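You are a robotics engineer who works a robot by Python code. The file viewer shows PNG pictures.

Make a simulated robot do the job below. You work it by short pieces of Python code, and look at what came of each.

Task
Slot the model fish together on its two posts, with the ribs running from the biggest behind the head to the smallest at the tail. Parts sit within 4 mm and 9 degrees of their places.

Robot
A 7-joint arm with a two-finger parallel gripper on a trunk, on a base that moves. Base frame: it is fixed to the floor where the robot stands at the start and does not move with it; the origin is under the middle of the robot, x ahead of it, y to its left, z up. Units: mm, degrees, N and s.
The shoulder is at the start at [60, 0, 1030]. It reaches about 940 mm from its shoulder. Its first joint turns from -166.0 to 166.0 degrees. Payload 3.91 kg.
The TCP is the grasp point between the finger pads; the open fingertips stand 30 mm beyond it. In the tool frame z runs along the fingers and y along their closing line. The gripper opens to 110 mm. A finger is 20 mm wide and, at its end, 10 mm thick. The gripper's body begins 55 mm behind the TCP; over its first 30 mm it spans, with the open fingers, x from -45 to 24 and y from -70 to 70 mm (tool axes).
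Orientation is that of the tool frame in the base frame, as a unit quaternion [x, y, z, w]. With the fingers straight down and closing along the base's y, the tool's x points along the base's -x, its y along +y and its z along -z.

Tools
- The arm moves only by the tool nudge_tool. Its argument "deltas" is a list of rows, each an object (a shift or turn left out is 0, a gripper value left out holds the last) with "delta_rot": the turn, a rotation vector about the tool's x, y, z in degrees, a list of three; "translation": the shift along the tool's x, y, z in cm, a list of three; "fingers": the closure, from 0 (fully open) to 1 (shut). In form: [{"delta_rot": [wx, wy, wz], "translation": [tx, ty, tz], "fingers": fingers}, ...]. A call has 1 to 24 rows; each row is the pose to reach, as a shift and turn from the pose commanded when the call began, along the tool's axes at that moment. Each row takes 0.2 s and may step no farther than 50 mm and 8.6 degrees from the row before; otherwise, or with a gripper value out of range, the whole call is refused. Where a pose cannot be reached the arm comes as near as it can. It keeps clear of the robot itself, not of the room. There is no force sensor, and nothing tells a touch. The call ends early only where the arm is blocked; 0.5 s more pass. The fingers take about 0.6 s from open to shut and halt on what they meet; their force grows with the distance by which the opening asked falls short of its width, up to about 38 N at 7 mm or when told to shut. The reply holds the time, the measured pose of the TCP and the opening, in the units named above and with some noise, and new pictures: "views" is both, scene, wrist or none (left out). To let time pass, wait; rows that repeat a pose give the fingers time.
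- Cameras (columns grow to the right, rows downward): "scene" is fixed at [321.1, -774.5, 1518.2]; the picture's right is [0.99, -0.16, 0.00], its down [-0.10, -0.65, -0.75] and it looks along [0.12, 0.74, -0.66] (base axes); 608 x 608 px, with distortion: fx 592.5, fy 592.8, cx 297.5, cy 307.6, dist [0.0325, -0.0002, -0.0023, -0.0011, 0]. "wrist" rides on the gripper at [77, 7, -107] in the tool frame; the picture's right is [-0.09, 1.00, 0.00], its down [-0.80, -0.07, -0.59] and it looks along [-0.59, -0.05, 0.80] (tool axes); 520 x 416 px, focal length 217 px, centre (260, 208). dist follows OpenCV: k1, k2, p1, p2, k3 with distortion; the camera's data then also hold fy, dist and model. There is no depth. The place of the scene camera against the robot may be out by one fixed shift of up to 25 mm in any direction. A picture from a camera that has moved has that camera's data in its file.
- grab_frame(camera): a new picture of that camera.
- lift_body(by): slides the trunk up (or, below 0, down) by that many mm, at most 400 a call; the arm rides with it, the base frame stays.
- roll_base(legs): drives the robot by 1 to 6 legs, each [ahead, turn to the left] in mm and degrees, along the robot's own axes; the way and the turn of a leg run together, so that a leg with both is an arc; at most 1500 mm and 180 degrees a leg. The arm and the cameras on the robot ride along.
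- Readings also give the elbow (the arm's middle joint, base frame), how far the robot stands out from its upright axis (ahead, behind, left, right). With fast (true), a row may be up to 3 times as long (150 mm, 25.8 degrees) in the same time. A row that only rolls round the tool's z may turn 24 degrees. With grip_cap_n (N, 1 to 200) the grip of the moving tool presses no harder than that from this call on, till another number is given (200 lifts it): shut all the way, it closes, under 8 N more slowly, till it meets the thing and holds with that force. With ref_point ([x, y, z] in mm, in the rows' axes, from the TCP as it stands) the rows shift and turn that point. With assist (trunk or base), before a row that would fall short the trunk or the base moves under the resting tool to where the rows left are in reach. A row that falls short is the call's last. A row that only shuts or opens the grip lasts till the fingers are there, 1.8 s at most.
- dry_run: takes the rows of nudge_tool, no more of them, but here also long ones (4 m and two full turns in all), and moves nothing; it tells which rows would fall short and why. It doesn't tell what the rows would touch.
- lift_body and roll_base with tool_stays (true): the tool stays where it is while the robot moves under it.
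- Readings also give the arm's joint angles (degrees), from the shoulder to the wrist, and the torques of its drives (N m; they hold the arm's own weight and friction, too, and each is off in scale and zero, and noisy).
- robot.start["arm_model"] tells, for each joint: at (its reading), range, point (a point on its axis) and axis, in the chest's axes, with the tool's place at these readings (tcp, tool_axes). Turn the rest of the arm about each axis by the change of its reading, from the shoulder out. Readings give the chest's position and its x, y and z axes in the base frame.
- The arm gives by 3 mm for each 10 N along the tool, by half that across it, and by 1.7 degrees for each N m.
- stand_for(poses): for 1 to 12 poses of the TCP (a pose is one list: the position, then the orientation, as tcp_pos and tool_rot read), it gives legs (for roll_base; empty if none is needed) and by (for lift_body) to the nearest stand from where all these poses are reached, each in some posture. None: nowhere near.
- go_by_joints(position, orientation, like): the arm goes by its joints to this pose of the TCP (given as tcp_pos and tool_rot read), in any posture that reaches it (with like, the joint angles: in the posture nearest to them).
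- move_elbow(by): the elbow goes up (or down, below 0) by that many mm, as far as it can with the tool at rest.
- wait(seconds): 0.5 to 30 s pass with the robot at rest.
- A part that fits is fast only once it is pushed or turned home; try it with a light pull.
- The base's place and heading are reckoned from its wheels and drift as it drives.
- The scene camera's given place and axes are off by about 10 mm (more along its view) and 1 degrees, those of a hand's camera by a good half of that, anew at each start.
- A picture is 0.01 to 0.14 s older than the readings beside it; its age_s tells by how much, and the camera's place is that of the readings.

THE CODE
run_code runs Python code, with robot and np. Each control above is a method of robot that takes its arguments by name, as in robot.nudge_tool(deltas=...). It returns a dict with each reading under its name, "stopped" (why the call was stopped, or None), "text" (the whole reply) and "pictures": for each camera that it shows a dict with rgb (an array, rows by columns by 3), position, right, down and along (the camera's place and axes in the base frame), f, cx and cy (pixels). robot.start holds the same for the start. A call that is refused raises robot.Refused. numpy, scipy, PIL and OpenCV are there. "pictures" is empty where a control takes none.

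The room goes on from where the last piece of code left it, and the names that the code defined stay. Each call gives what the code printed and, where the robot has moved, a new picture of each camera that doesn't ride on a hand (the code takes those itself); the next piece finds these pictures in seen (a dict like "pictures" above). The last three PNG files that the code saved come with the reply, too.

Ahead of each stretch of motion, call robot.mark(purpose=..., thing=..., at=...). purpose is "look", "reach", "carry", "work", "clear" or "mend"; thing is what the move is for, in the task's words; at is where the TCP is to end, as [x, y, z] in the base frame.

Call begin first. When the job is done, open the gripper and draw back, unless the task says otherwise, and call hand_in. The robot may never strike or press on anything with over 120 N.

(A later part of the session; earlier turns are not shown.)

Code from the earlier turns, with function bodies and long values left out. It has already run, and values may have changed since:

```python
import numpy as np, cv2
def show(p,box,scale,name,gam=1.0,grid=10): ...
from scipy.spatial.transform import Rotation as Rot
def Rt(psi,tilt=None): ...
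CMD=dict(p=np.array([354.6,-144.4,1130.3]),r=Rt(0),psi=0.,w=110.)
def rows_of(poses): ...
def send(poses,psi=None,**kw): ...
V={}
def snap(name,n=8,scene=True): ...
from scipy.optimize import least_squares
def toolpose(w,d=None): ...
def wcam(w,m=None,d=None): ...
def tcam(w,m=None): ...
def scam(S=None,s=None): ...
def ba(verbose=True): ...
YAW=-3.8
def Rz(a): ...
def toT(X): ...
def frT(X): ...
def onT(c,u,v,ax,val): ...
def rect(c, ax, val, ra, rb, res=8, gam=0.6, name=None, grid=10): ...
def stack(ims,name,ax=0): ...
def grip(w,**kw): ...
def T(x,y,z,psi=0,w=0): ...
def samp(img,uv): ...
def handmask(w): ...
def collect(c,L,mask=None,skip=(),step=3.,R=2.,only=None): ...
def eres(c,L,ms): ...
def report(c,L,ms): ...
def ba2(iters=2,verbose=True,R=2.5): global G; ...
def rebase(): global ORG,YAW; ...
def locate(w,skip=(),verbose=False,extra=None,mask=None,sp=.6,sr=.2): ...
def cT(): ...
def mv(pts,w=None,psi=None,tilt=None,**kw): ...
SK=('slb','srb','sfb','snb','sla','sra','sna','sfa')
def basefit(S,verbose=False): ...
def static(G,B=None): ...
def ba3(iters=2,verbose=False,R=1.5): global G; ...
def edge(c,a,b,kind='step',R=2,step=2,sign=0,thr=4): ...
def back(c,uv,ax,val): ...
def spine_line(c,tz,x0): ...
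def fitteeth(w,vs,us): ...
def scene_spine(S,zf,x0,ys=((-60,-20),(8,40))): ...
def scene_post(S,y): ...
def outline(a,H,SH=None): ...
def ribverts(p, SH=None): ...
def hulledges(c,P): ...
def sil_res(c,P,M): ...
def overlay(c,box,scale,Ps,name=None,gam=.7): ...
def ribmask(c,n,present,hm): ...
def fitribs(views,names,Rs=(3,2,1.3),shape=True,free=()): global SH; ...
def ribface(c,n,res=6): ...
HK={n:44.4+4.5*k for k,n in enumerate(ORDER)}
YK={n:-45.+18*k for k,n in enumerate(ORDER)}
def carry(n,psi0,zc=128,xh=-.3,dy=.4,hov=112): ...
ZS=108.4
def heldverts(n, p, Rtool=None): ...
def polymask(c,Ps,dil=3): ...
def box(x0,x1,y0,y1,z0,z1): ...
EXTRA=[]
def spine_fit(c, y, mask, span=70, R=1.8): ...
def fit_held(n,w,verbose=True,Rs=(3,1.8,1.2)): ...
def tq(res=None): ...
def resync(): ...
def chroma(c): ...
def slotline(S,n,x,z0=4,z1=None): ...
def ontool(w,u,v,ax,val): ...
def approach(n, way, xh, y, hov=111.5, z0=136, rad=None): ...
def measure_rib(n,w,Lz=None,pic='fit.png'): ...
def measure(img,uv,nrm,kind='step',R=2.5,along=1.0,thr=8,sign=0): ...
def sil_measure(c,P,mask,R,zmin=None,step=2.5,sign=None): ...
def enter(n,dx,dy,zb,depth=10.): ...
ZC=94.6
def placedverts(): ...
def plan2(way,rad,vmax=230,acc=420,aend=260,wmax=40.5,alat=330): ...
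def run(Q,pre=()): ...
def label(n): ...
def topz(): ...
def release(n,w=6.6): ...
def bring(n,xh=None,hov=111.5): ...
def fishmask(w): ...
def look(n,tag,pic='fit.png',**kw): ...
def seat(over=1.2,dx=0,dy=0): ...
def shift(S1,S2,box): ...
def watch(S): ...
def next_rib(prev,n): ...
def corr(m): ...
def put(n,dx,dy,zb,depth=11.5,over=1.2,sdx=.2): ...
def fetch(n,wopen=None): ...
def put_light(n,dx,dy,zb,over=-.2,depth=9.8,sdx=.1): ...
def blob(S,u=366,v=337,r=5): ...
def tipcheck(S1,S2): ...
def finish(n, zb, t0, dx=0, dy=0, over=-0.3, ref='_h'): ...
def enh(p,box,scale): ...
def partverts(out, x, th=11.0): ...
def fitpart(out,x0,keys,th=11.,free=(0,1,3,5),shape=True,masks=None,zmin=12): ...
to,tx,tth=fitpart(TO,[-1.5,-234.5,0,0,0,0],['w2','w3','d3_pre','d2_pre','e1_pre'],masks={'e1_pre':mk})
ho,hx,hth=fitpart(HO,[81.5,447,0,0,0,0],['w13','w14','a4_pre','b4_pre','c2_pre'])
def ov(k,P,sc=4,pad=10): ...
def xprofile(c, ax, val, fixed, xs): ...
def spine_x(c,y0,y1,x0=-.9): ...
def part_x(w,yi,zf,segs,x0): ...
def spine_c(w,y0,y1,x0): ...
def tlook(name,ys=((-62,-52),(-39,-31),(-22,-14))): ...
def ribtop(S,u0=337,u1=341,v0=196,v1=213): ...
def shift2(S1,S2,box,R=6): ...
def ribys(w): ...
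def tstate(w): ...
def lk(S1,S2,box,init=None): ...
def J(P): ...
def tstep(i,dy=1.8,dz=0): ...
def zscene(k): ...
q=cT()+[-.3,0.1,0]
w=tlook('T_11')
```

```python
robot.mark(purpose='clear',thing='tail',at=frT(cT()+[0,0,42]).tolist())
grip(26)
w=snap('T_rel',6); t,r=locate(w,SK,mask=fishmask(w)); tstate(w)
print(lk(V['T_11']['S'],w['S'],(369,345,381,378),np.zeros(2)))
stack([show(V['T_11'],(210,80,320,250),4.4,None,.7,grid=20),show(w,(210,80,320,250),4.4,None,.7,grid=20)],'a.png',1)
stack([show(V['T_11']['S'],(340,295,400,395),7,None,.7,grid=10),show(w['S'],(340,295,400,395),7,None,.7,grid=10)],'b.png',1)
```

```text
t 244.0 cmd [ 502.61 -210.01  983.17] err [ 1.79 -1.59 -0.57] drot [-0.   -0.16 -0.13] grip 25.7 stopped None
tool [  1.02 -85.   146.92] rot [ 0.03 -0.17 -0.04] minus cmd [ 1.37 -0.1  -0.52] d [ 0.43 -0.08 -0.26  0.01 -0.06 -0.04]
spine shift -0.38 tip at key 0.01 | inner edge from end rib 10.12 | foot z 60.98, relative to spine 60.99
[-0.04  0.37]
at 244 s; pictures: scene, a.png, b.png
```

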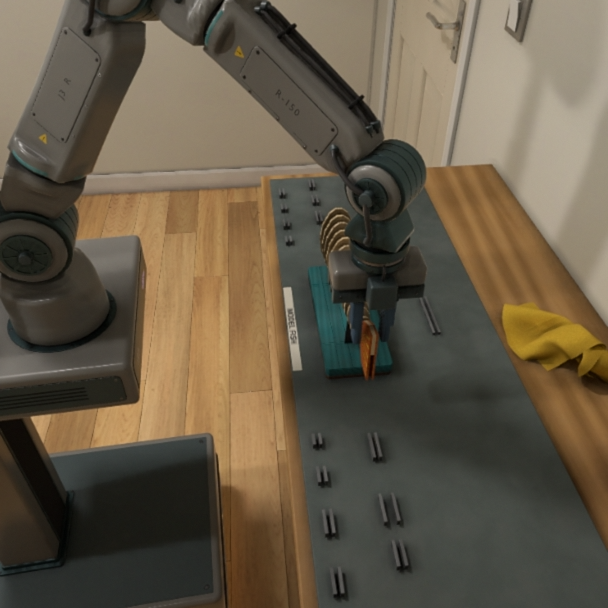

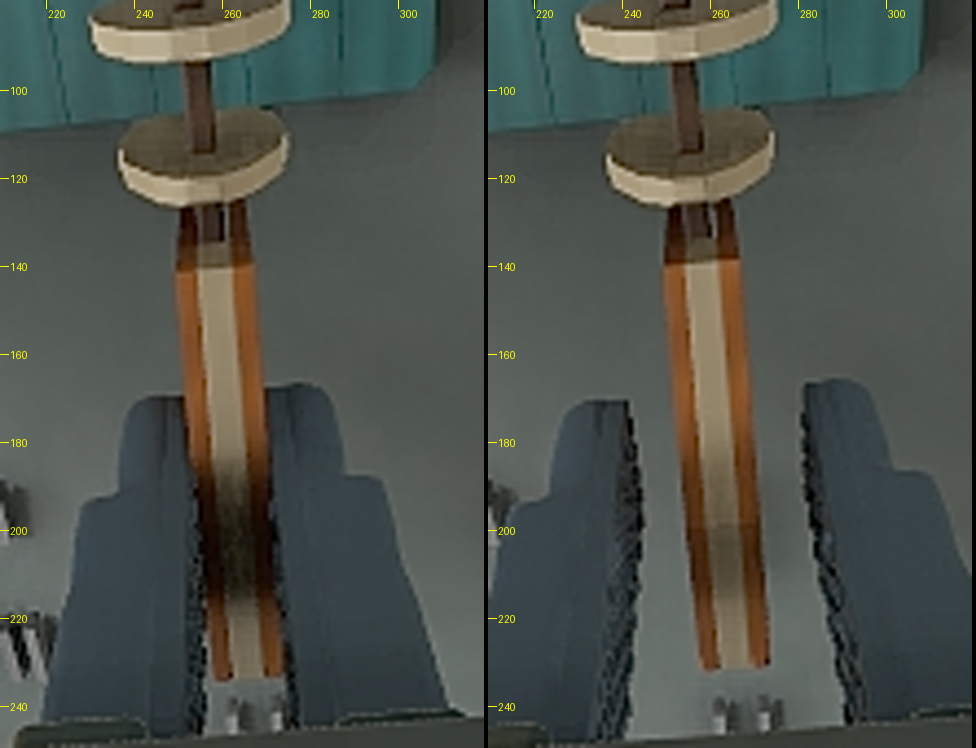

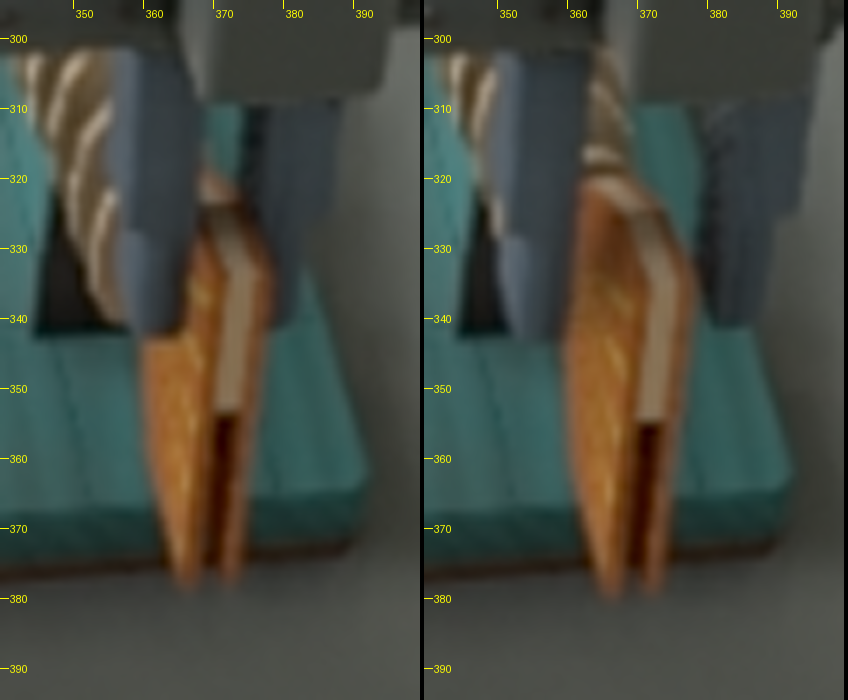

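```python
EXTRA.append(partverts(to,np.array([.7,-55.1,58.8,0,0,0.])))
q=cT(); run(plan2([T(q[0],q[1],186,-90,26)],[]))
w=snap('T_up',5)
g=np.array([81.5-.5,481.+1,90.5])
robot.mark(purpose='reach',thing='head',at=frT(g).tolist())
way=[T(q[0],q[1],206,-90,26),T(g[0],g[1],196,-90,26),T(*g,-90,26)]
for vm in range(230,120,-3):
    Q=plan2(way,[(19,50),(80,60)],vmax=vm)
    if len(Q)>=24: break
Q[:,3]=YAW-90+np.cumsum([7.]+[8.5]*20+[3,0,0])[:len(Q)]
print(len(Q),vm); print(np.c_[toT(Q[:,:3]),Q[:,3]-YAW,Q[:,4]].round(1))
print(robot.dry_run(deltas=rows_of([(q_[:3],Rt(q_[3]),q_[4]) for q_ in Q]))['text'][:600])
stack([show(w,(190,0,330,250),3.4,None,.7,grid=20),show(w['S'],(310,195,400,395),4.25,None,.7,grid=10)],'a.png',1)
```

```text
t 245.1 cmd [ 502.61 -210.01 1021.73] err [ 1.19 -0.89  0.47] drot [-0.   -0.16 -0.13] grip 25.7 stopped None
4 rows
24 167
[[ -0.1 -83.3 193.2 -83.   26. ]
 [  1.8 -69.7 202.  -74.5  26. ]
 [  6.  -40.7 205.2 -66.   26. ]
 [ 10.5  -9.  204.7 -57.5  26. ]
 [ 15.1  22.8 204.1 -49.   26. ]
 [ 19.7  54.6 203.5 -40.5  26. ]
 [ 24.2  86.3 203.  -32.   26. ]
 [ 28.8 118.1 202.4 -23.5  26. ]
 [ 33.3 149.8 201.9 -15.   26. ]
 [ 37.9 181.6 201.3  -6.5  26. ]
 [ 42.4 213.3 200.7   2.   26. ]
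 [ 47.  245.1 200.2  10.5  26. ]
 [ 51.6 276.8 199.6  19.   26. ]
 [ 56.1 308.6 199.1  27.5  26. ]
 [ 60.7 340.3 198.5  36.   26. ]
 [ 65.2 372.1 197.9  44.5  26. ]
 [ 69.8 403.9 197.4  53.   26. ]
 [ 74.3 435.3 193.6  61.5  26. ]
 [ 78.1 461.8 181.7  70.   26. ]
 [ 80.3 476.9 162.8  78.5  26. ]
 [ 81.  482.  135.2  87.   26. ]
 [ 81.  482.  109.7  90.   26. ]
 [ 81.  482.   95.3  90.   26. ]
 [ 81.  482.   90.5  90.   26. ]]
every row is in reach
at 245 s; pictures: scene, a.png
```

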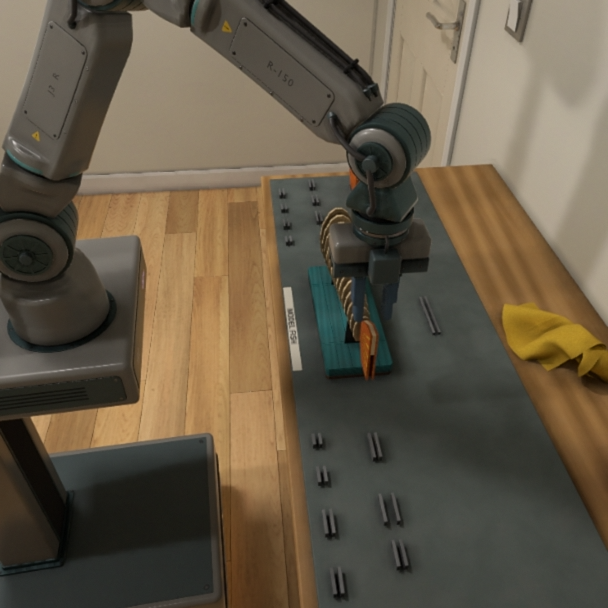

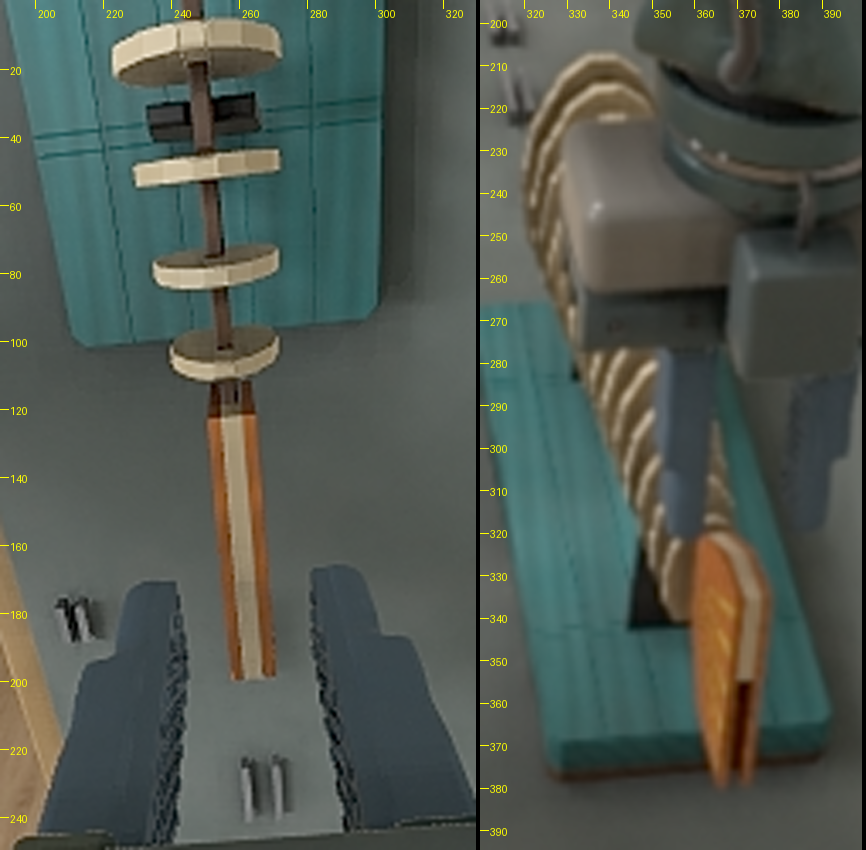

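```python
run(Q)
w=snap('H_pre',5); c=wcam(w); print(toT(toolpose(w)[0]))
stack([overlay(c,np.array([200,90,330,255]),4.6,[partverts(ho,hx,hth)]),show(w['S'],(310,195,400,395),3.8,None,.7,grid=10)],'a.png',1)
```

```text
t 250.3 cmd [618.61 350.83 926.23] err [ 1.29  0.57 -2.63] drot [-0.32  0.01 -0.13] grip 25.7 stopped None
24 rows
[ 81.37 482.42  88.95]
at 250 s; pictures: scene, a.png
```

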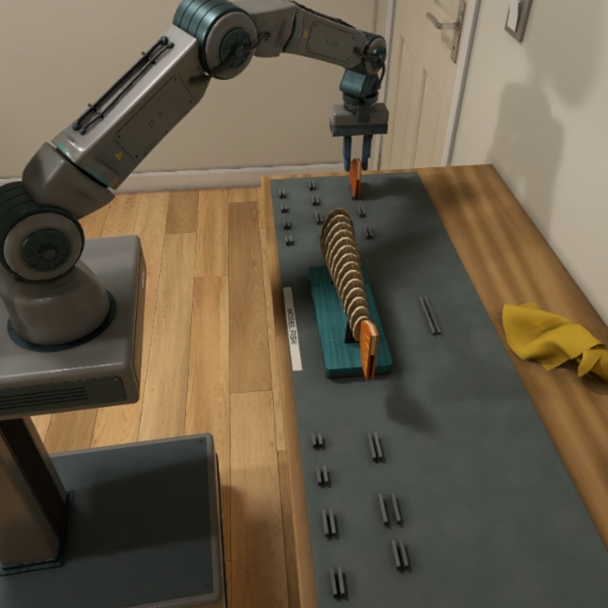

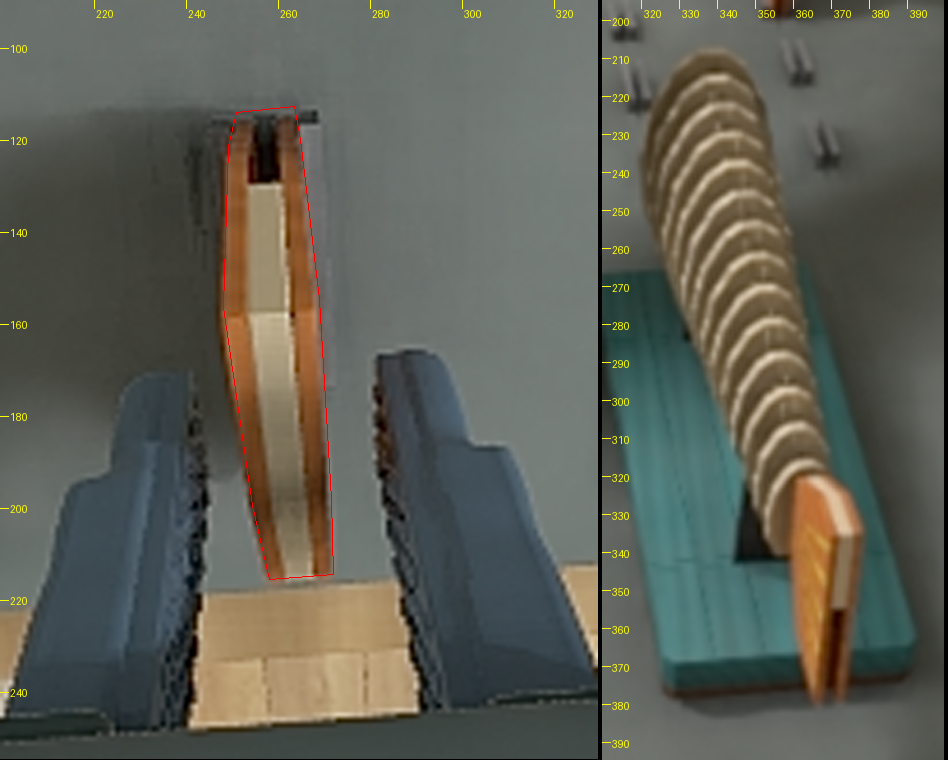

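```python
grip(0)
wg=snap('H_grip',5); tg=toT(toolpose(wg)[0]); print(tg)
q=cT(); L=89.; xh=.3; y=238.2
robot.mark(purpose='carry',thing='head',at=frT([.5,235.6,L+55]).tolist())
way=[T(q[0],q[1],L+15,90),T(q[0],q[1],L+130,90),T(xh,y,L+130,90),T(xh,y,L+113.5,90)]
Q=plan2(way,[0,(70,90),(35,15)]); Q=np.r_[Q[:-1],[T(xh,y,L+112,90),T(xh,y,L+110.5,90)]]; print(toT(Q[:,:3]).round(1))
run(Q)
w=snap('H_h',6); t,r=locate(w,SK,mask=fishmask(w))
show(w,(150,0,370,250),4,'a.png',.7,grid=20)
```

```text
t 250.9 cmd [618.61 350.83 926.23] err [ 0.29 -0.43 -0.23] drot [-0.   -0.16 -0.13] grip 9.8 stopped None
[ 81.13 481.74  90.09]
[[ 81.  482.   98.2]
 [ 81.  482.  121.3]
 [ 80.9 481.7 157.1]
 [ 78.4 474.3 184.7]
 [ 73.  457.7 203.7]
 [ 63.8 429.9 215.6]
 [ 50.4 389.5 219. ]
 [ 36.5 347.7 219. ]
 [ 22.7 305.9 219. ]
 [ 10.7 269.6 219. ]
 [  3.4 247.7 215.8]
 [  0.4 238.6 207.2]
 [  0.3 238.2 201. ]
 [  0.3 238.2 199.5]]
t 254.0 cmd [ 523.09  112.44 1035.23] err [-0.29  0.86 -1.03] drot [ 0.    0.   -0.13] grip 9.8 stopped None
14 rows
tool [  0.61 238.01 198.4 ] rot [-0.07  0.02 -0.01] minus cmd [ 0.31 -0.19 -1.1 ] d [ 0.14 -0.15 -0.49 -0.05  0.01  0.11]
at 254 s; pictures: scene, a.png
```

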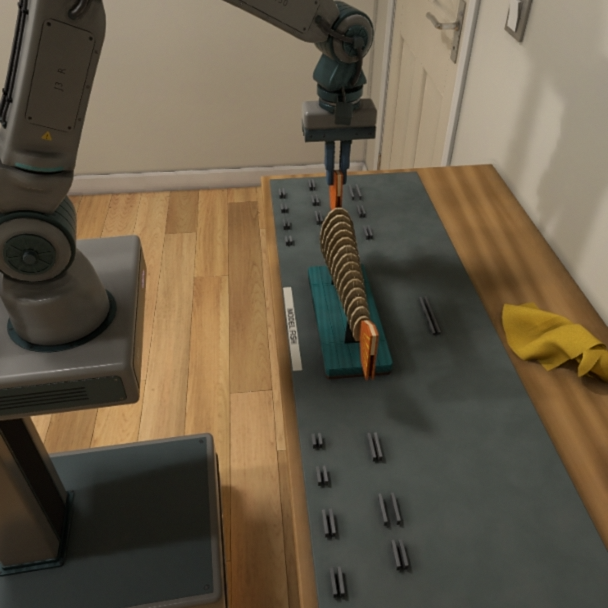

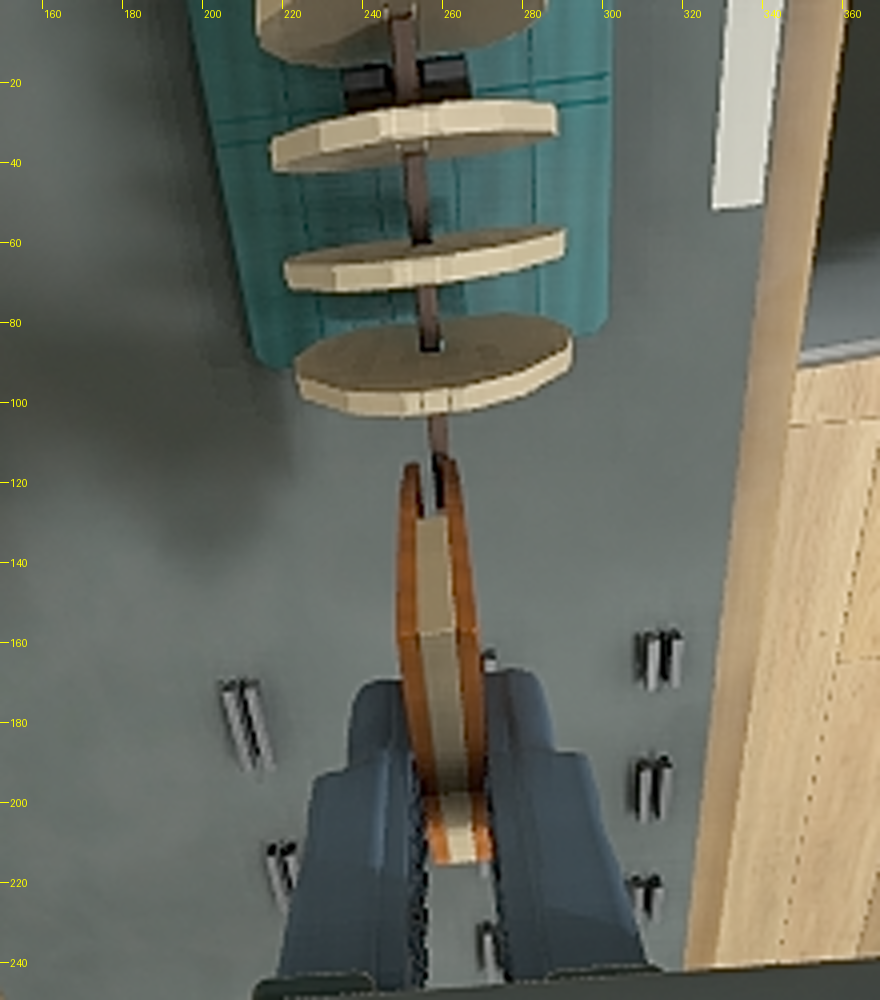

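```python
ZS0=ZS; ZS=106.4
HL=89.7; HY=36.
def hlook(name,new=True,x0=-1.):
    w=snap(name,6) if new else V[name]; t,r=locate(w,SK,mask=fishmask(w)); yi=t[1]-HY; zf=t[2]-HL
    print('inner vertex y %.2f foot z %.2f'%(yi,zf),'head x',part_x(w,yi,zf,[((3.5,8),(.5,36)),((.5,44),(4.5,84)),((7,87.8),(22,85))],t[0]).round(2).tolist(),'spine x',np.round([spine_c(w,a,b,x0) for a,b in((158,166),(175,183),(198,204))],2).tolist())
    return w
w=hlook('H_h',False); c=wcam(w); t=toT(toolpose(w)[0]); print(toT(c['position']))
A=rect(c,2,ZS,(130,225),(-14,14),10,.6,grid=5); B=rect(c,1,t[1]-HY+1.2,(-12,12),(t[2]-HL+20,t[2]-HL+66),10,.6,grid=5)
stack([A,B],'a.png',0)
def eys(w):
    c=wcam(w); out=[]
    for n in['c1','b2','e1']:
        zt=ZC+HK[n]/2; ys=[]
        for s in(-1,1):
            y=YK[n]+.3+2*s; uv=np.r_[edge(c,[-9,y,zt-1],[-4.5,y,zt-.5],R=3,step=.7),edge(c,[3,y,zt-.5],[7.5,y,zt-1],R=3,step=.7)]; ys.append(back(c,uv,2,zt-.7)[:,1].mean() if len(uv) else np.nan)
        out.append(np.round(ys,2))
    return np.array(out)
print(eys(w))
```

```text
tool [  0.62 238.01 198.4 ] rot [-0.07  0.02 -0.01] minus cmd [ 0.32 -0.19 -1.1 ] d [ 0.14 -0.15 -0.49 -0.05  0.01  0.11]
inner vertex y 202.01 foot z 108.70 head x [[0.71, 9.93], [0.62, 10.5], [0.59, 10.85]] spine x [[-0.91, 4.07], [-1.18, 4.07], [-1.17, 4.23]]
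[ -2.3  163.13 302.69]
[[152.04 155.55]
 [170.02 173.49]
 [187.94 191.45]]
at 254 s; pictures: a.png
```

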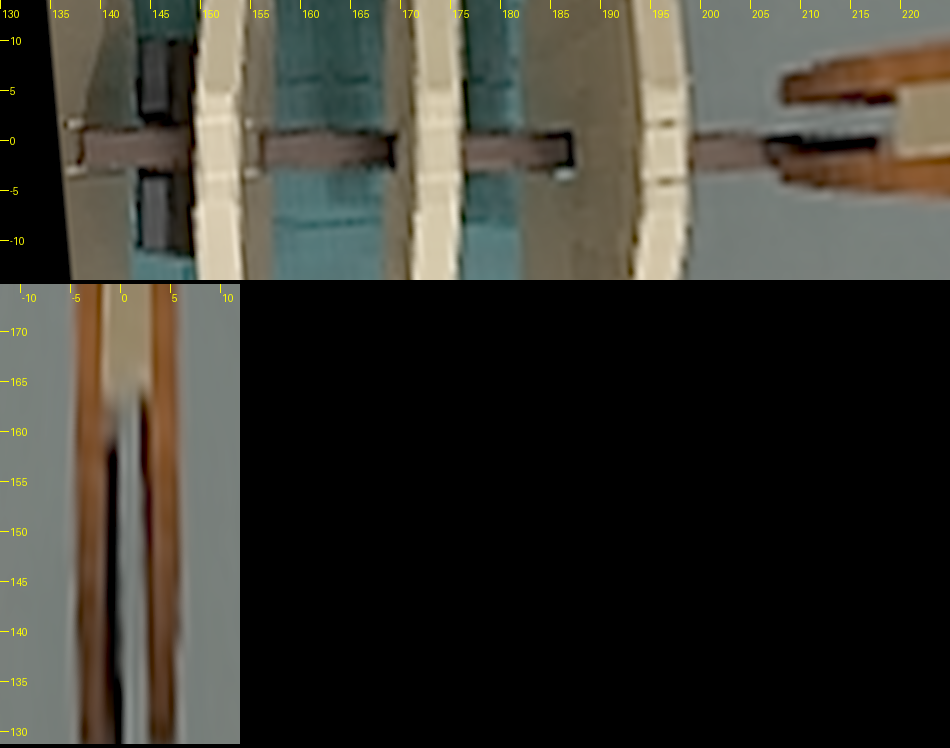

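```python
robot.mark(purpose='work',thing='head',at=frT([-1.3,235.3,144.6]).tolist())
q=cT()+[-1.8,0,0]
mv([q+[0,0,-.4],q+[0,0,-1.8],q+[0,0,-3.7]],psi=YAW+90.3)
w=hlook('H_1'); TB=(360,322,380,380); print('tail',lk(V['H_h']['S'],w['S'],TB,np.zeros(2)))
```

```text
t 254.9 cmd [ 521.3   112.55 1031.53] err [0.1  0.55 0.47] drot [-0.08 -0.08  0.14] grip 9.8 stopped None
tool [ -1.05 238.23 195.47] rot [0.02 0.06 0.5 ] minus cmd [ 0.45  0.03 -0.33] d [-0.02 -0.14 -0.57  0.04  0.06  0.14]
inner vertex y 202.23 foot z 105.77 head x [[-0.76, 9.91], [-0.77, 10.49], [-0.88, 10.84]] spine x [[-0.73, 4.12], [-0.99, 4.3], [-1.1, 3.89]]
tail [ 0. -0.]
at 255 s; pictures: scene
```

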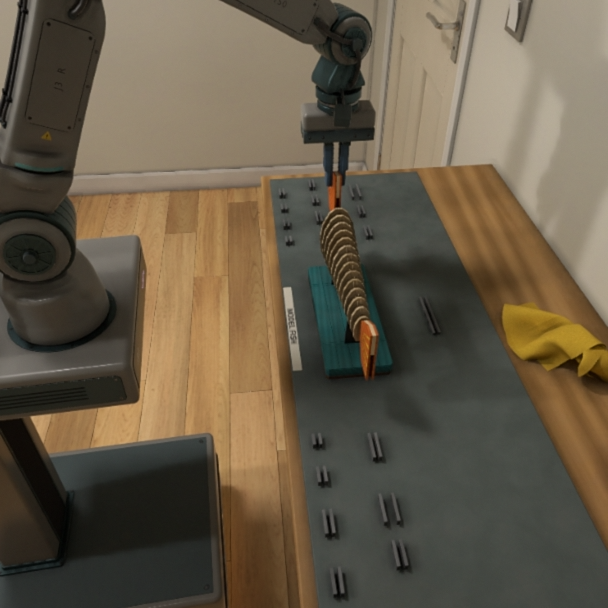

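```python
q=cT()+[-.2,0,0]
mv([q+[0,0,-1.2],q+[0,0,-2.6]])
w=hlook('H_2'); print('tail',lk(V['H_h']['S'],w['S'],TB,np.zeros(2)))
def rowedge(w,u,v,R=3):
    a=w['rgb'][int(v)-R:int(v)+R+2,int(u)-1:int(u)+2].astype(float).mean((1,2)); g=np.abs(np.diff(a)); i=np.argmax(g[1:-1])+1
    return int(v)-R+i+.5+.5*(g[i-1]-g[i+1])/(g[i-1]-2*g[i]+g[i+1])
for k,u,v in[('c2_pre',267.5,222.5),('H_pre',257,129),('H_grip',257,129),('H_2',257,129)]:
    vv=rowedge(V[k],u,v); c=wcam(V[k]); print(k,vv,[onT(c,u,vv,2,z+(toT(toolpose(V[k])[0])[2]-HL if k=='H_2' else 0)).round(2) for z in(50,51.5,53)])
```

```text
t 255.6 cmd [ 521.1   112.57 1028.93] err [-0.4  -0.17 -0.23] drot [-0.16  0.    0.14] grip 9.8 stopped None
tool [ -1.06 237.8  192.65] rot [-0.12 -0.02  0.46] minus cmd [ 0.64 -0.4  -0.55] d [ 0.65 -0.34 -0.3  -0.07 -0.02  0.11]
inner vertex y 201.80 foot z 102.95 head x [[-0.7, 9.93], [-0.77, 10.5], [-0.9, 10.87]] spine x [[-0.68, 4.12], [-0.9, 4.26], [-0.87, 3.79]]
tail [0. 0.]
c2_pre 222.90386680988183 [array([ 81.23, 449.25,  50.  ]), array([ 81.21, 447.99,  51.5 ]), array([ 81.19, 446.72,  53.  ])]
H_pre 129.53955292846737 [array([ 81.74, 449.08,  50.  ]), array([ 81.7 , 448.65,  51.5 ]), array([ 81.67, 448.21,  53.  ])]
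H_grip 128.7241058888676 [array([ 81.53, 448.33,  50.  ]), array([ 81.49, 447.89,  51.5 ]), array([ 81.46, 447.46,  53.  ])]
H_2 128.62734787200583 [array([ -0.37, 204.14, 152.95]), array([ -0.4 , 203.72, 154.45]), array([ -0.43, 203.29, 155.95])]
at 256 s; pictures: scene
```

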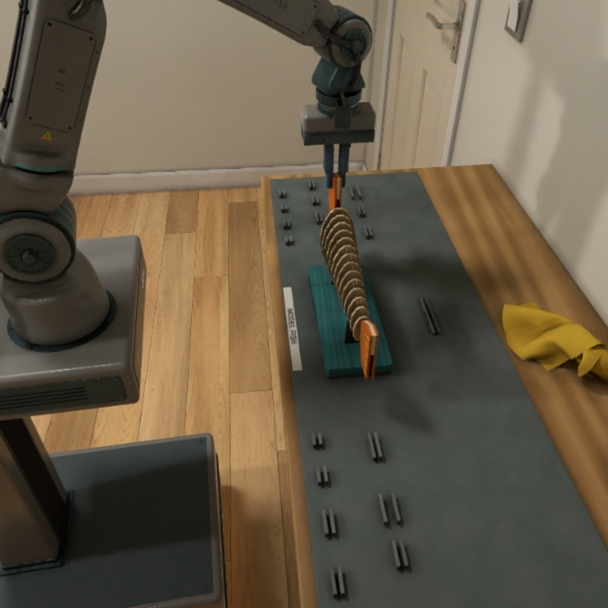

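```python
q=cT(); z0=q[2]; z1=HL+61.4+.5
mv([[q[0]-.2*f,q[1]-1.8*f,z] for f,z in [(.1,z0-4),(.45,z0-15),(.8,z0-27),(1,z1+5.5),(1,z1+1.7),(1,z1)]])
w=hlook('H_3'); print('tail',lk(V['H_h']['S'],w['S'],TB,np.zeros(2)), eys(w))
stack([show(w,(190,0,330,200),4,None,.7,grid=20),show(w['S'],(310,165,400,395),3.5,None,.7,grid=10)],'a.png',1)
```

```text
t 257.0 cmd [520.79 110.78 987.33] err [ 0.41 -1.28  0.07] drot [-0.16  0.    0.14] grip 9.8 stopped None
tool [ -1.37 234.95 151.14] rot [-0.06  0.    0.52] minus cmd [ 0.53 -1.45 -0.46] d [-0.16 -0.49 -0.41  0.01 -0.02  0.17]
inner vertex y 198.95 foot z 61.44 head x [[nan, nan], [-1.12, 10.18], [-1.16, 10.84]] spine x [[-0.89, 4.07], [-1.18, 3.55], [nan, nan]]
tail [-0.14 -0.3 ] [[152.22 156.08]
 [170.38 173.97]
 [188.42 191.84]]
at 257 s; pictures: scene, a.png
```

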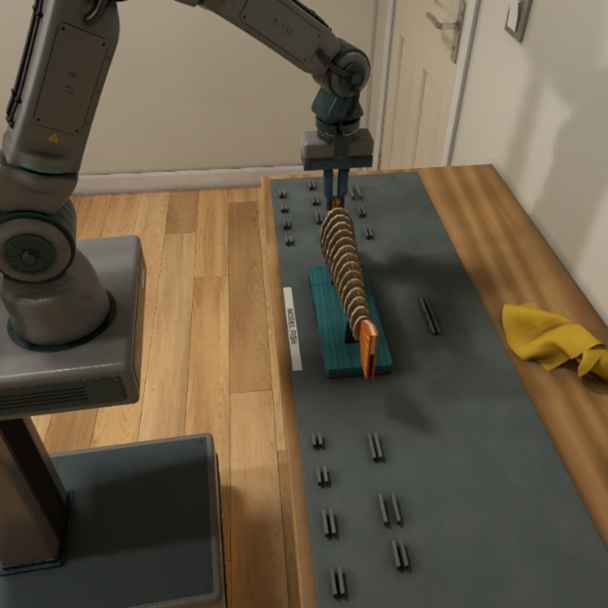

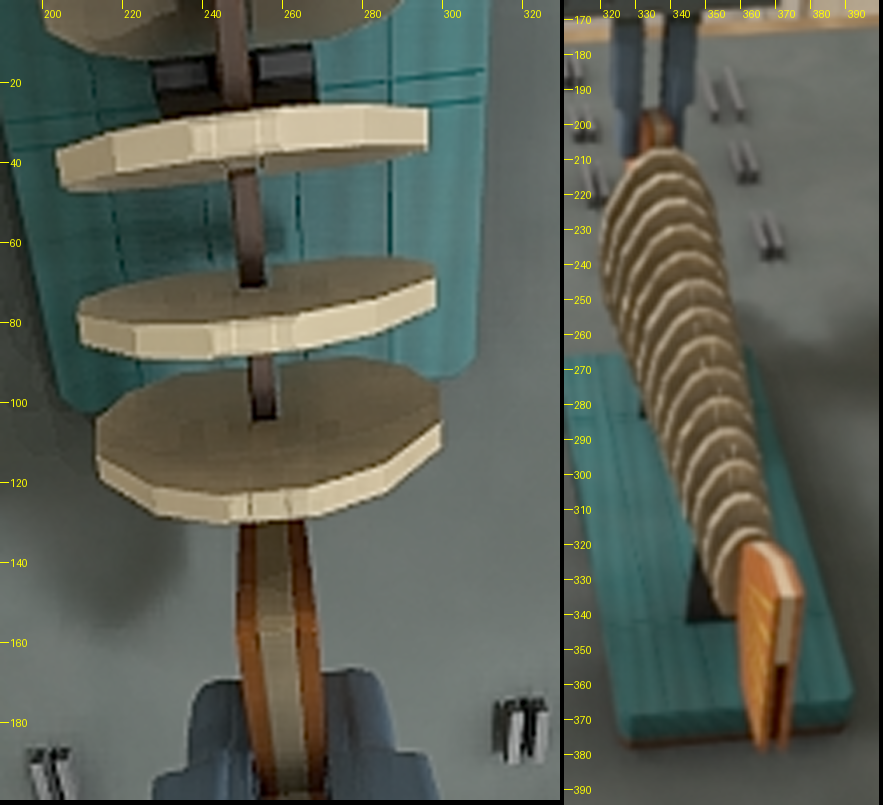

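```python
def lk(S1,S2,box,init=None):
    from scipy.ndimage import map_coordinates
    x0,y0,x1,y1=box; a=cv2.GaussianBlur(S1['rgb'].astype(np.float64),(0,0),.8); b=cv2.GaussianBlur(S2['rgb'].astype(np.float64),(0,0),.8)
    X,Y=np.meshgrid(np.arange(x0,x1,dtype=float),np.arange(y0,y1,dtype=float)); A=a[y0:y1,x0:x1]; m=12
    def f(k): return (np.stack([map_coordinates(b[y0-m:y1+m,x0-m:x1+m,ch],[Y-y0+m+k[1],X-x0+m+k[0]],order=3) for ch in range(3)],-1)*k[2]+k[3]-A).ravel()
    s=shift2(S1,S2,box,5)[0] if init is None else init
    return least_squares(f,[s[0]+.01,s[1]+.01,1,.01],x_scale=[1,1,.01,1]).x[:2]
TB=(360,317,380,362); RB=(326,205,350,228); MB=(343,280,364,312)
for k in['H_pre','H_1','H_2','H_3']: print(k,[lk(V['H_h']['S'],V[k]['S'],b).round(2) for b in(TB,MB,(324,214,350,240))])
print(J([0,-100,125]),J([0,20,125]),J([0,150,135]))
```

```text
H_pre [array([-0.06, -0.05]), array([-0. , -0.1]), array([ 0.1 , -0.08])]
H_1 [array([-0.  , -0.02]), array([ 0.01, -0.01]), array([0.01, 0.01])]
H_2 [array([-0.09, -0.04]), array([ 0.02, -0.04]), array([ 0.2 , -0.04])]
H_3 [array([-0.17, -0.36]), array([-0.06, -0.34]), array([-0.01, -0.26])]
[[ 0.76 -0.14  0.06]
 [-0.05 -0.54 -0.55]] [[ 0.68 -0.11  0.04]
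 [-0.04 -0.43 -0.54]] [[ 0.62 -0.09  0.03]
 [-0.04 -0.35 -0.53]]
at 257 s; pictures: none, as the robot has not moved
```

```python
def hstate(w):
    s=[lk(V['H_h']['S'],w['S'],b)[1] for b in(TB,MB,(324,214,350,240))]
    A=np.array([[-.54,-.55*2.44],[-.43,-.54*1.24],[-.35,.03]]); k=np.linalg.lstsq(A,s,rcond=None)[0]; t=toT(toolpose(w)[0]); ye=np.nanmean(eys(w)[2])
    print('px',np.round(s,2),'spine shift %.2f, tip per 100 mm %.2f | gap to rib %.2f (rib %.2f) foot z %.2f'%(k[0],k[1],t[1]-HY+.6-ye,ye,t[2]-HL)); return k
hstate(V['H_3'])
q=cT(); mv([q+[0,0,-1.1],q+[0,0,-2.2]])
w=hlook('H_4'); hstate(w)
```

```text
px [-0.36 -0.34 -0.26] spine shift 0.77, tip per 100 mm -0.03 | gap to rib 9.42 (rib 190.13) foot z 61.44
t 257.7 cmd [520.79 110.78 985.13] err [-0.09 -1.28  0.17] drot [-0.16  0.    0.14] grip 9.8 stopped None
tool [ -1.2  234.92 149.27] rot [-0.03  0.    0.44] minus cmd [ 0.7  -1.48 -0.13] d [ 0.24 -0.37 -0.63  0.02 -0.05  0.08]
inner vertex y 198.92 foot z 59.57 head x [[nan, nan], [-1.01, 10.18], [-1.02, 10.84]] spine x [[-0.83, 4.08], [-1.18, 3.22], [nan, nan]]
px [-0.69 -0.65 -0.54] spine shift 1.58, tip per 100 mm -0.11 | gap to rib 9.12 (rib 190.41) foot z 59.57
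at 258 s; pictures: scene
```

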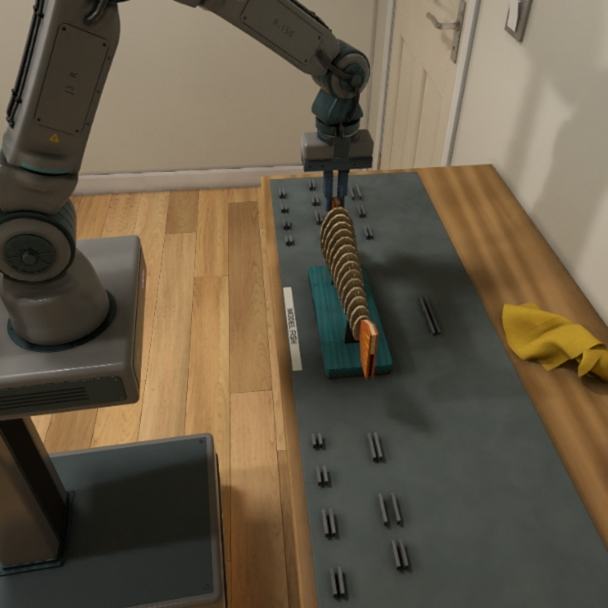

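```python
q=cT(); mv([q+[-.1,-.9,-.8],q+[-.1,-1.4,-2.4]])
w=hlook('H_5'); hstate(w)
```

```text
t 258.5 cmd [520.6  109.39 982.73] err [1.8  0.01 0.87] drot [-0.16  0.    0.14] grip 9.8 stopped None
tool [ -0.33 233.77 146.33] rot [-0.05 -0.01  0.52] minus cmd [ 1.67 -1.23 -0.67] d [ 0.4  -0.75 -1.15 -0.01 -0.05  0.17]
inner vertex y 197.77 foot z 56.63 head x [[nan, nan], [-0.01, 10.03], [-0.12, 10.85]] spine x [[-0.12, 4.19], [-0.36, 3.5], [nan, nan]]
px [ 0.   -0.04 -0.08] spine shift 0.22, tip per 100 mm -0.09 | gap to rib 8.81 (rib 189.56) foot z 56.63
at 258 s; pictures: scene
```

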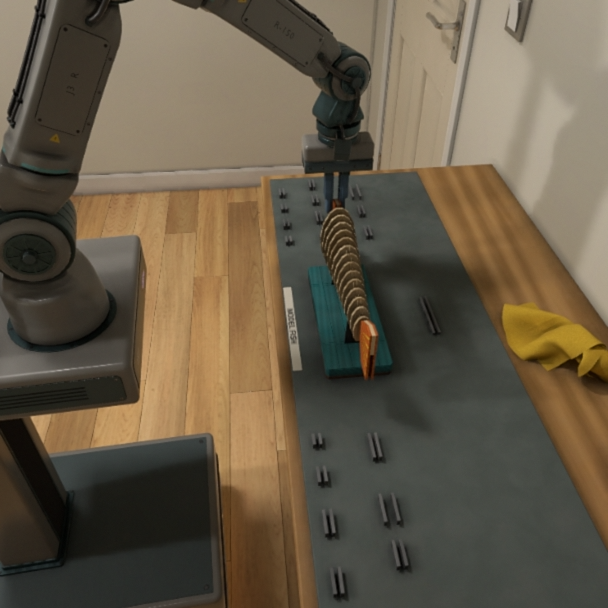

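```python
mv([cT()+[-.6,0,-1.4]])
w=hlook('H_6'); hstate(w)
```

```text
t 259.0 cmd [520.   109.43 981.33] err [ 0.7  -0.23  1.67] drot [-0.08 -0.08  0.14] grip 9.8 stopped None
tool [ -1.35 234.72 145.84] rot [ 0.02 -0.09  0.53] minus cmd [ 1.25 -0.28  0.24] d [ 1.12  0.05 -0.46  0.08 -0.08  0.16]
inner vertex y 198.72 foot z 56.14 head x [[nan, nan], [-1.05, 10.05], [-1.13, 10.84]] spine x [[-0.88, 4.0], [-1.3, 3.11], [nan, nan]]
px [-0.81 -0.71 -0.46] spine shift 1.40, tip per 100 mm 0.07 | gap to rib 9.01 (rib 190.31) foot z 56.14
at 259 s; pictures: scene
```

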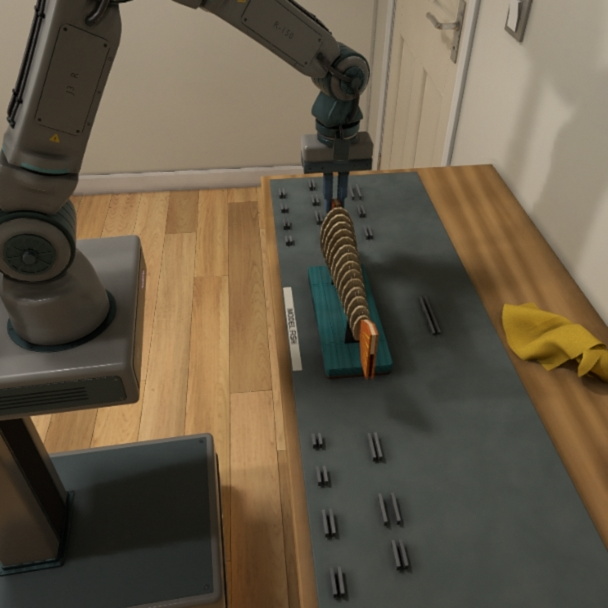

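```python
robot.mark(purpose='clear',thing='head',at=frT([-110,215,235]).tolist())
grip(30)
w=snap('H_rel',6); t,r=locate(w,SK,mask=fishmask(w)); hstate(w)
stack([show(V['H_6'],(200,80,320,250),4.2,None,.7,grid=20),show(w,(200,80,320,250),4.2,None,.7,grid=20)],'a.png',1)
```

```text
t 259.5 cmd [520.   109.43 981.33] err [0.6  0.07 0.57] drot [-0.08 -0.08  0.14] grip 29.6 stopped None
tool [ -1.37 234.06 145.59] rot [-0.09 -0.07  0.54] minus cmd [ 1.23 -0.94 -0.01] d [ 0.5  -0.63 -0.47 -0.05 -0.05  0.2 ]
px [-0.08 -0.09 -0.05] spine shift 0.17, tip per 100 mm -0.01 | gap to rib 9.16 (rib 189.50) foot z 55.89
at 260 s; pictures: scene, a.png
```

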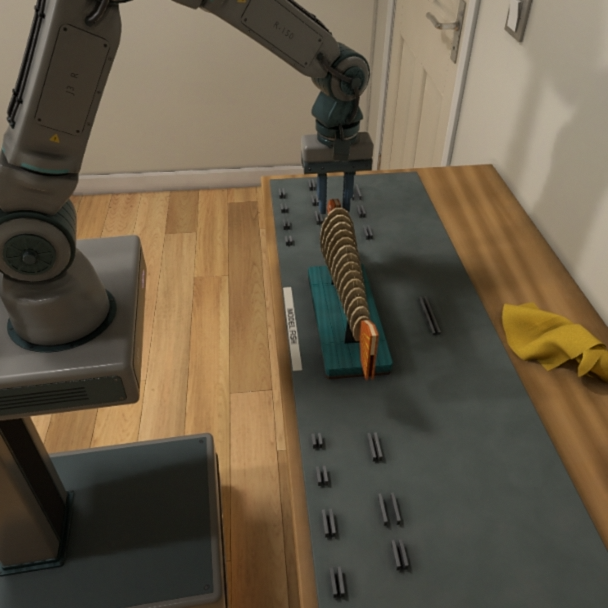

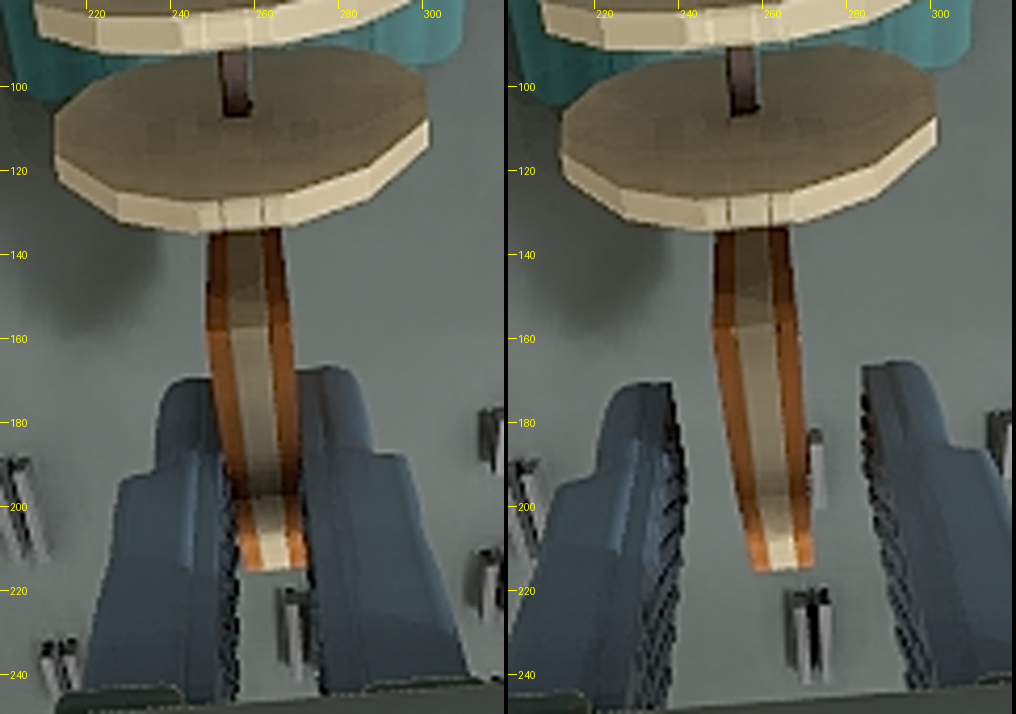

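```python
q=cT()
def retreat(end,tilt):
    way=[T(q[0],q[1],186,90.3,30),T(q[0],q[1],235,78,36),T(*end,0,90)]
    Q=plan2(way,[0,(35,60)],wmax=34); rows=[]
    for a in Q:
        f=np.clip((78-(a[3]-YAW))/78,0,1); R_=Rot.from_rotvec(Rz(YAW)@np.array([0,-tilt*f,0]),degrees=True)*Rt(a[3]); rows.append((a[:3],R_,a[4]))
    return Q,rows
Q,rows=retreat([-105,75,255],28)
print(len(rows)); print(np.c_[toT(Q[:,:3]),Q[:,3]-YAW,Q[:,4]].round(1)); print(rows[-1][1].apply([0,0,1]))
print([round(np.degrees((b[1]*a[1].inv()).magnitude()),1) for a,b in zip(rows[:-1],rows[1:])])
print(robot.dry_run(deltas=rows_of(rows))['text'][:600]); print(CMD['res']['text'][:900])
```

```text
17
[[  -2.6  235.   153.4   90.3   30. ]
 [  -2.6  235.   176.8   90.3   30. ]
 [  -2.6  235.   203.5   85.9   32.1]
 [  -5.4  230.7  220.3   79.7   35.6]
 [ -11.3  221.5  229.7   73.2   39.7]
 [ -18.4  210.2  235.4   66.6   44. ]
 [ -26.3  197.9  239.    60.1   48.4]
 [ -34.7  184.8  241.3   53.5   53. ]
 [ -43.3  171.3  243.    47.    57.5]
 [ -51.9  157.9  244.6   40.4   62. ]
 [ -60.5  144.5  246.3   33.9   66.6]
 [ -69.1  131.   248.    27.3   71.1]
 [ -77.7  117.6  249.7   20.8   75.6]
 [ -86.3  104.1  251.4   14.2   80.2]
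 [ -94.9   90.7  253.     7.7   84.7]
 [-102.4   79.   254.5    2.    88.6]
 [-105.    75.   255.     0.    90. ]]
[ 0.47 -0.03 -0.88]
[np.float64(0.0), np.float64(4.4), np.float64(6.2), np.float64(6.8), np.float64(7.0), np.float64(7.0), np.float64(7.0), np.float64(7.0), np.float64(7.0), np.float64(7.0), np.float64(7.0), np.float64(7.0), np.float64(7.0), np.float64(7.0), np.float64(6.0), np.float64(2.1)]
every row is in reach
clock: 259.5
tcp_pos: [520.6, 109.5, 981.9]
tool_rot: [-0.688, 0.726, -0.001, 0.0]
grip_width: 29.6
joint angles: [-5.9, 21.6, 9.3, 106.4, -4.4, 52.3, -69.7]
joint torques: [0.28, -17.56, 0.38, -6.94, 0.02, 0.01, 0.0]
elbow: [232.0, 23.1, 1369.9]
joints allow a turn about the tool's z of: [300.0, -150.0]
trunk travel left (down, up): [-476.0, 134.0]
robot x, y, heading: [2.6, -2.3, 0.2]
stands out: [578.0, 250.0, 258.0, 258.0]
chest position: [0.3, 0.6, 1032.3]
chest axes: [[1.0, 0.0, -0.0001], [0.0, 1.0, -0.0001], [0.0001, 0.0001, 1.0]]
at 260 s; pictures: scene
```

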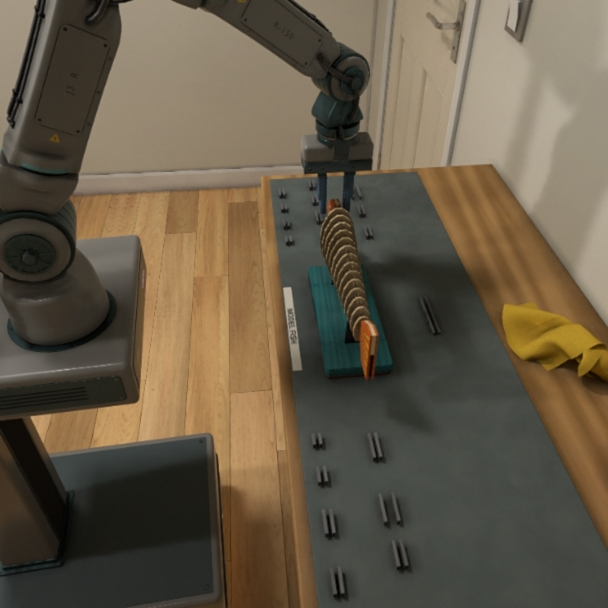

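```python
robot.mark(purpose='clear',thing='head',at=frT([-105,75,255]).tolist())
send(rows,psi=YAW)
w=snap('F',8)
show(w,(90,40,430,250),3,'a.png',.7,grid=20)
show(w['S'],(295,180,405,395),4.4,'b.png',.7,grid=10)
```

```text
t 263.6 cmd [ 407.97  -43.98 1090.73] err [0.83 0.68 0.77] drot [-0.15 -0.12 -0.18] grip 90.0 stopped None
at 264 s; pictures: scene, a.png, b.png
```

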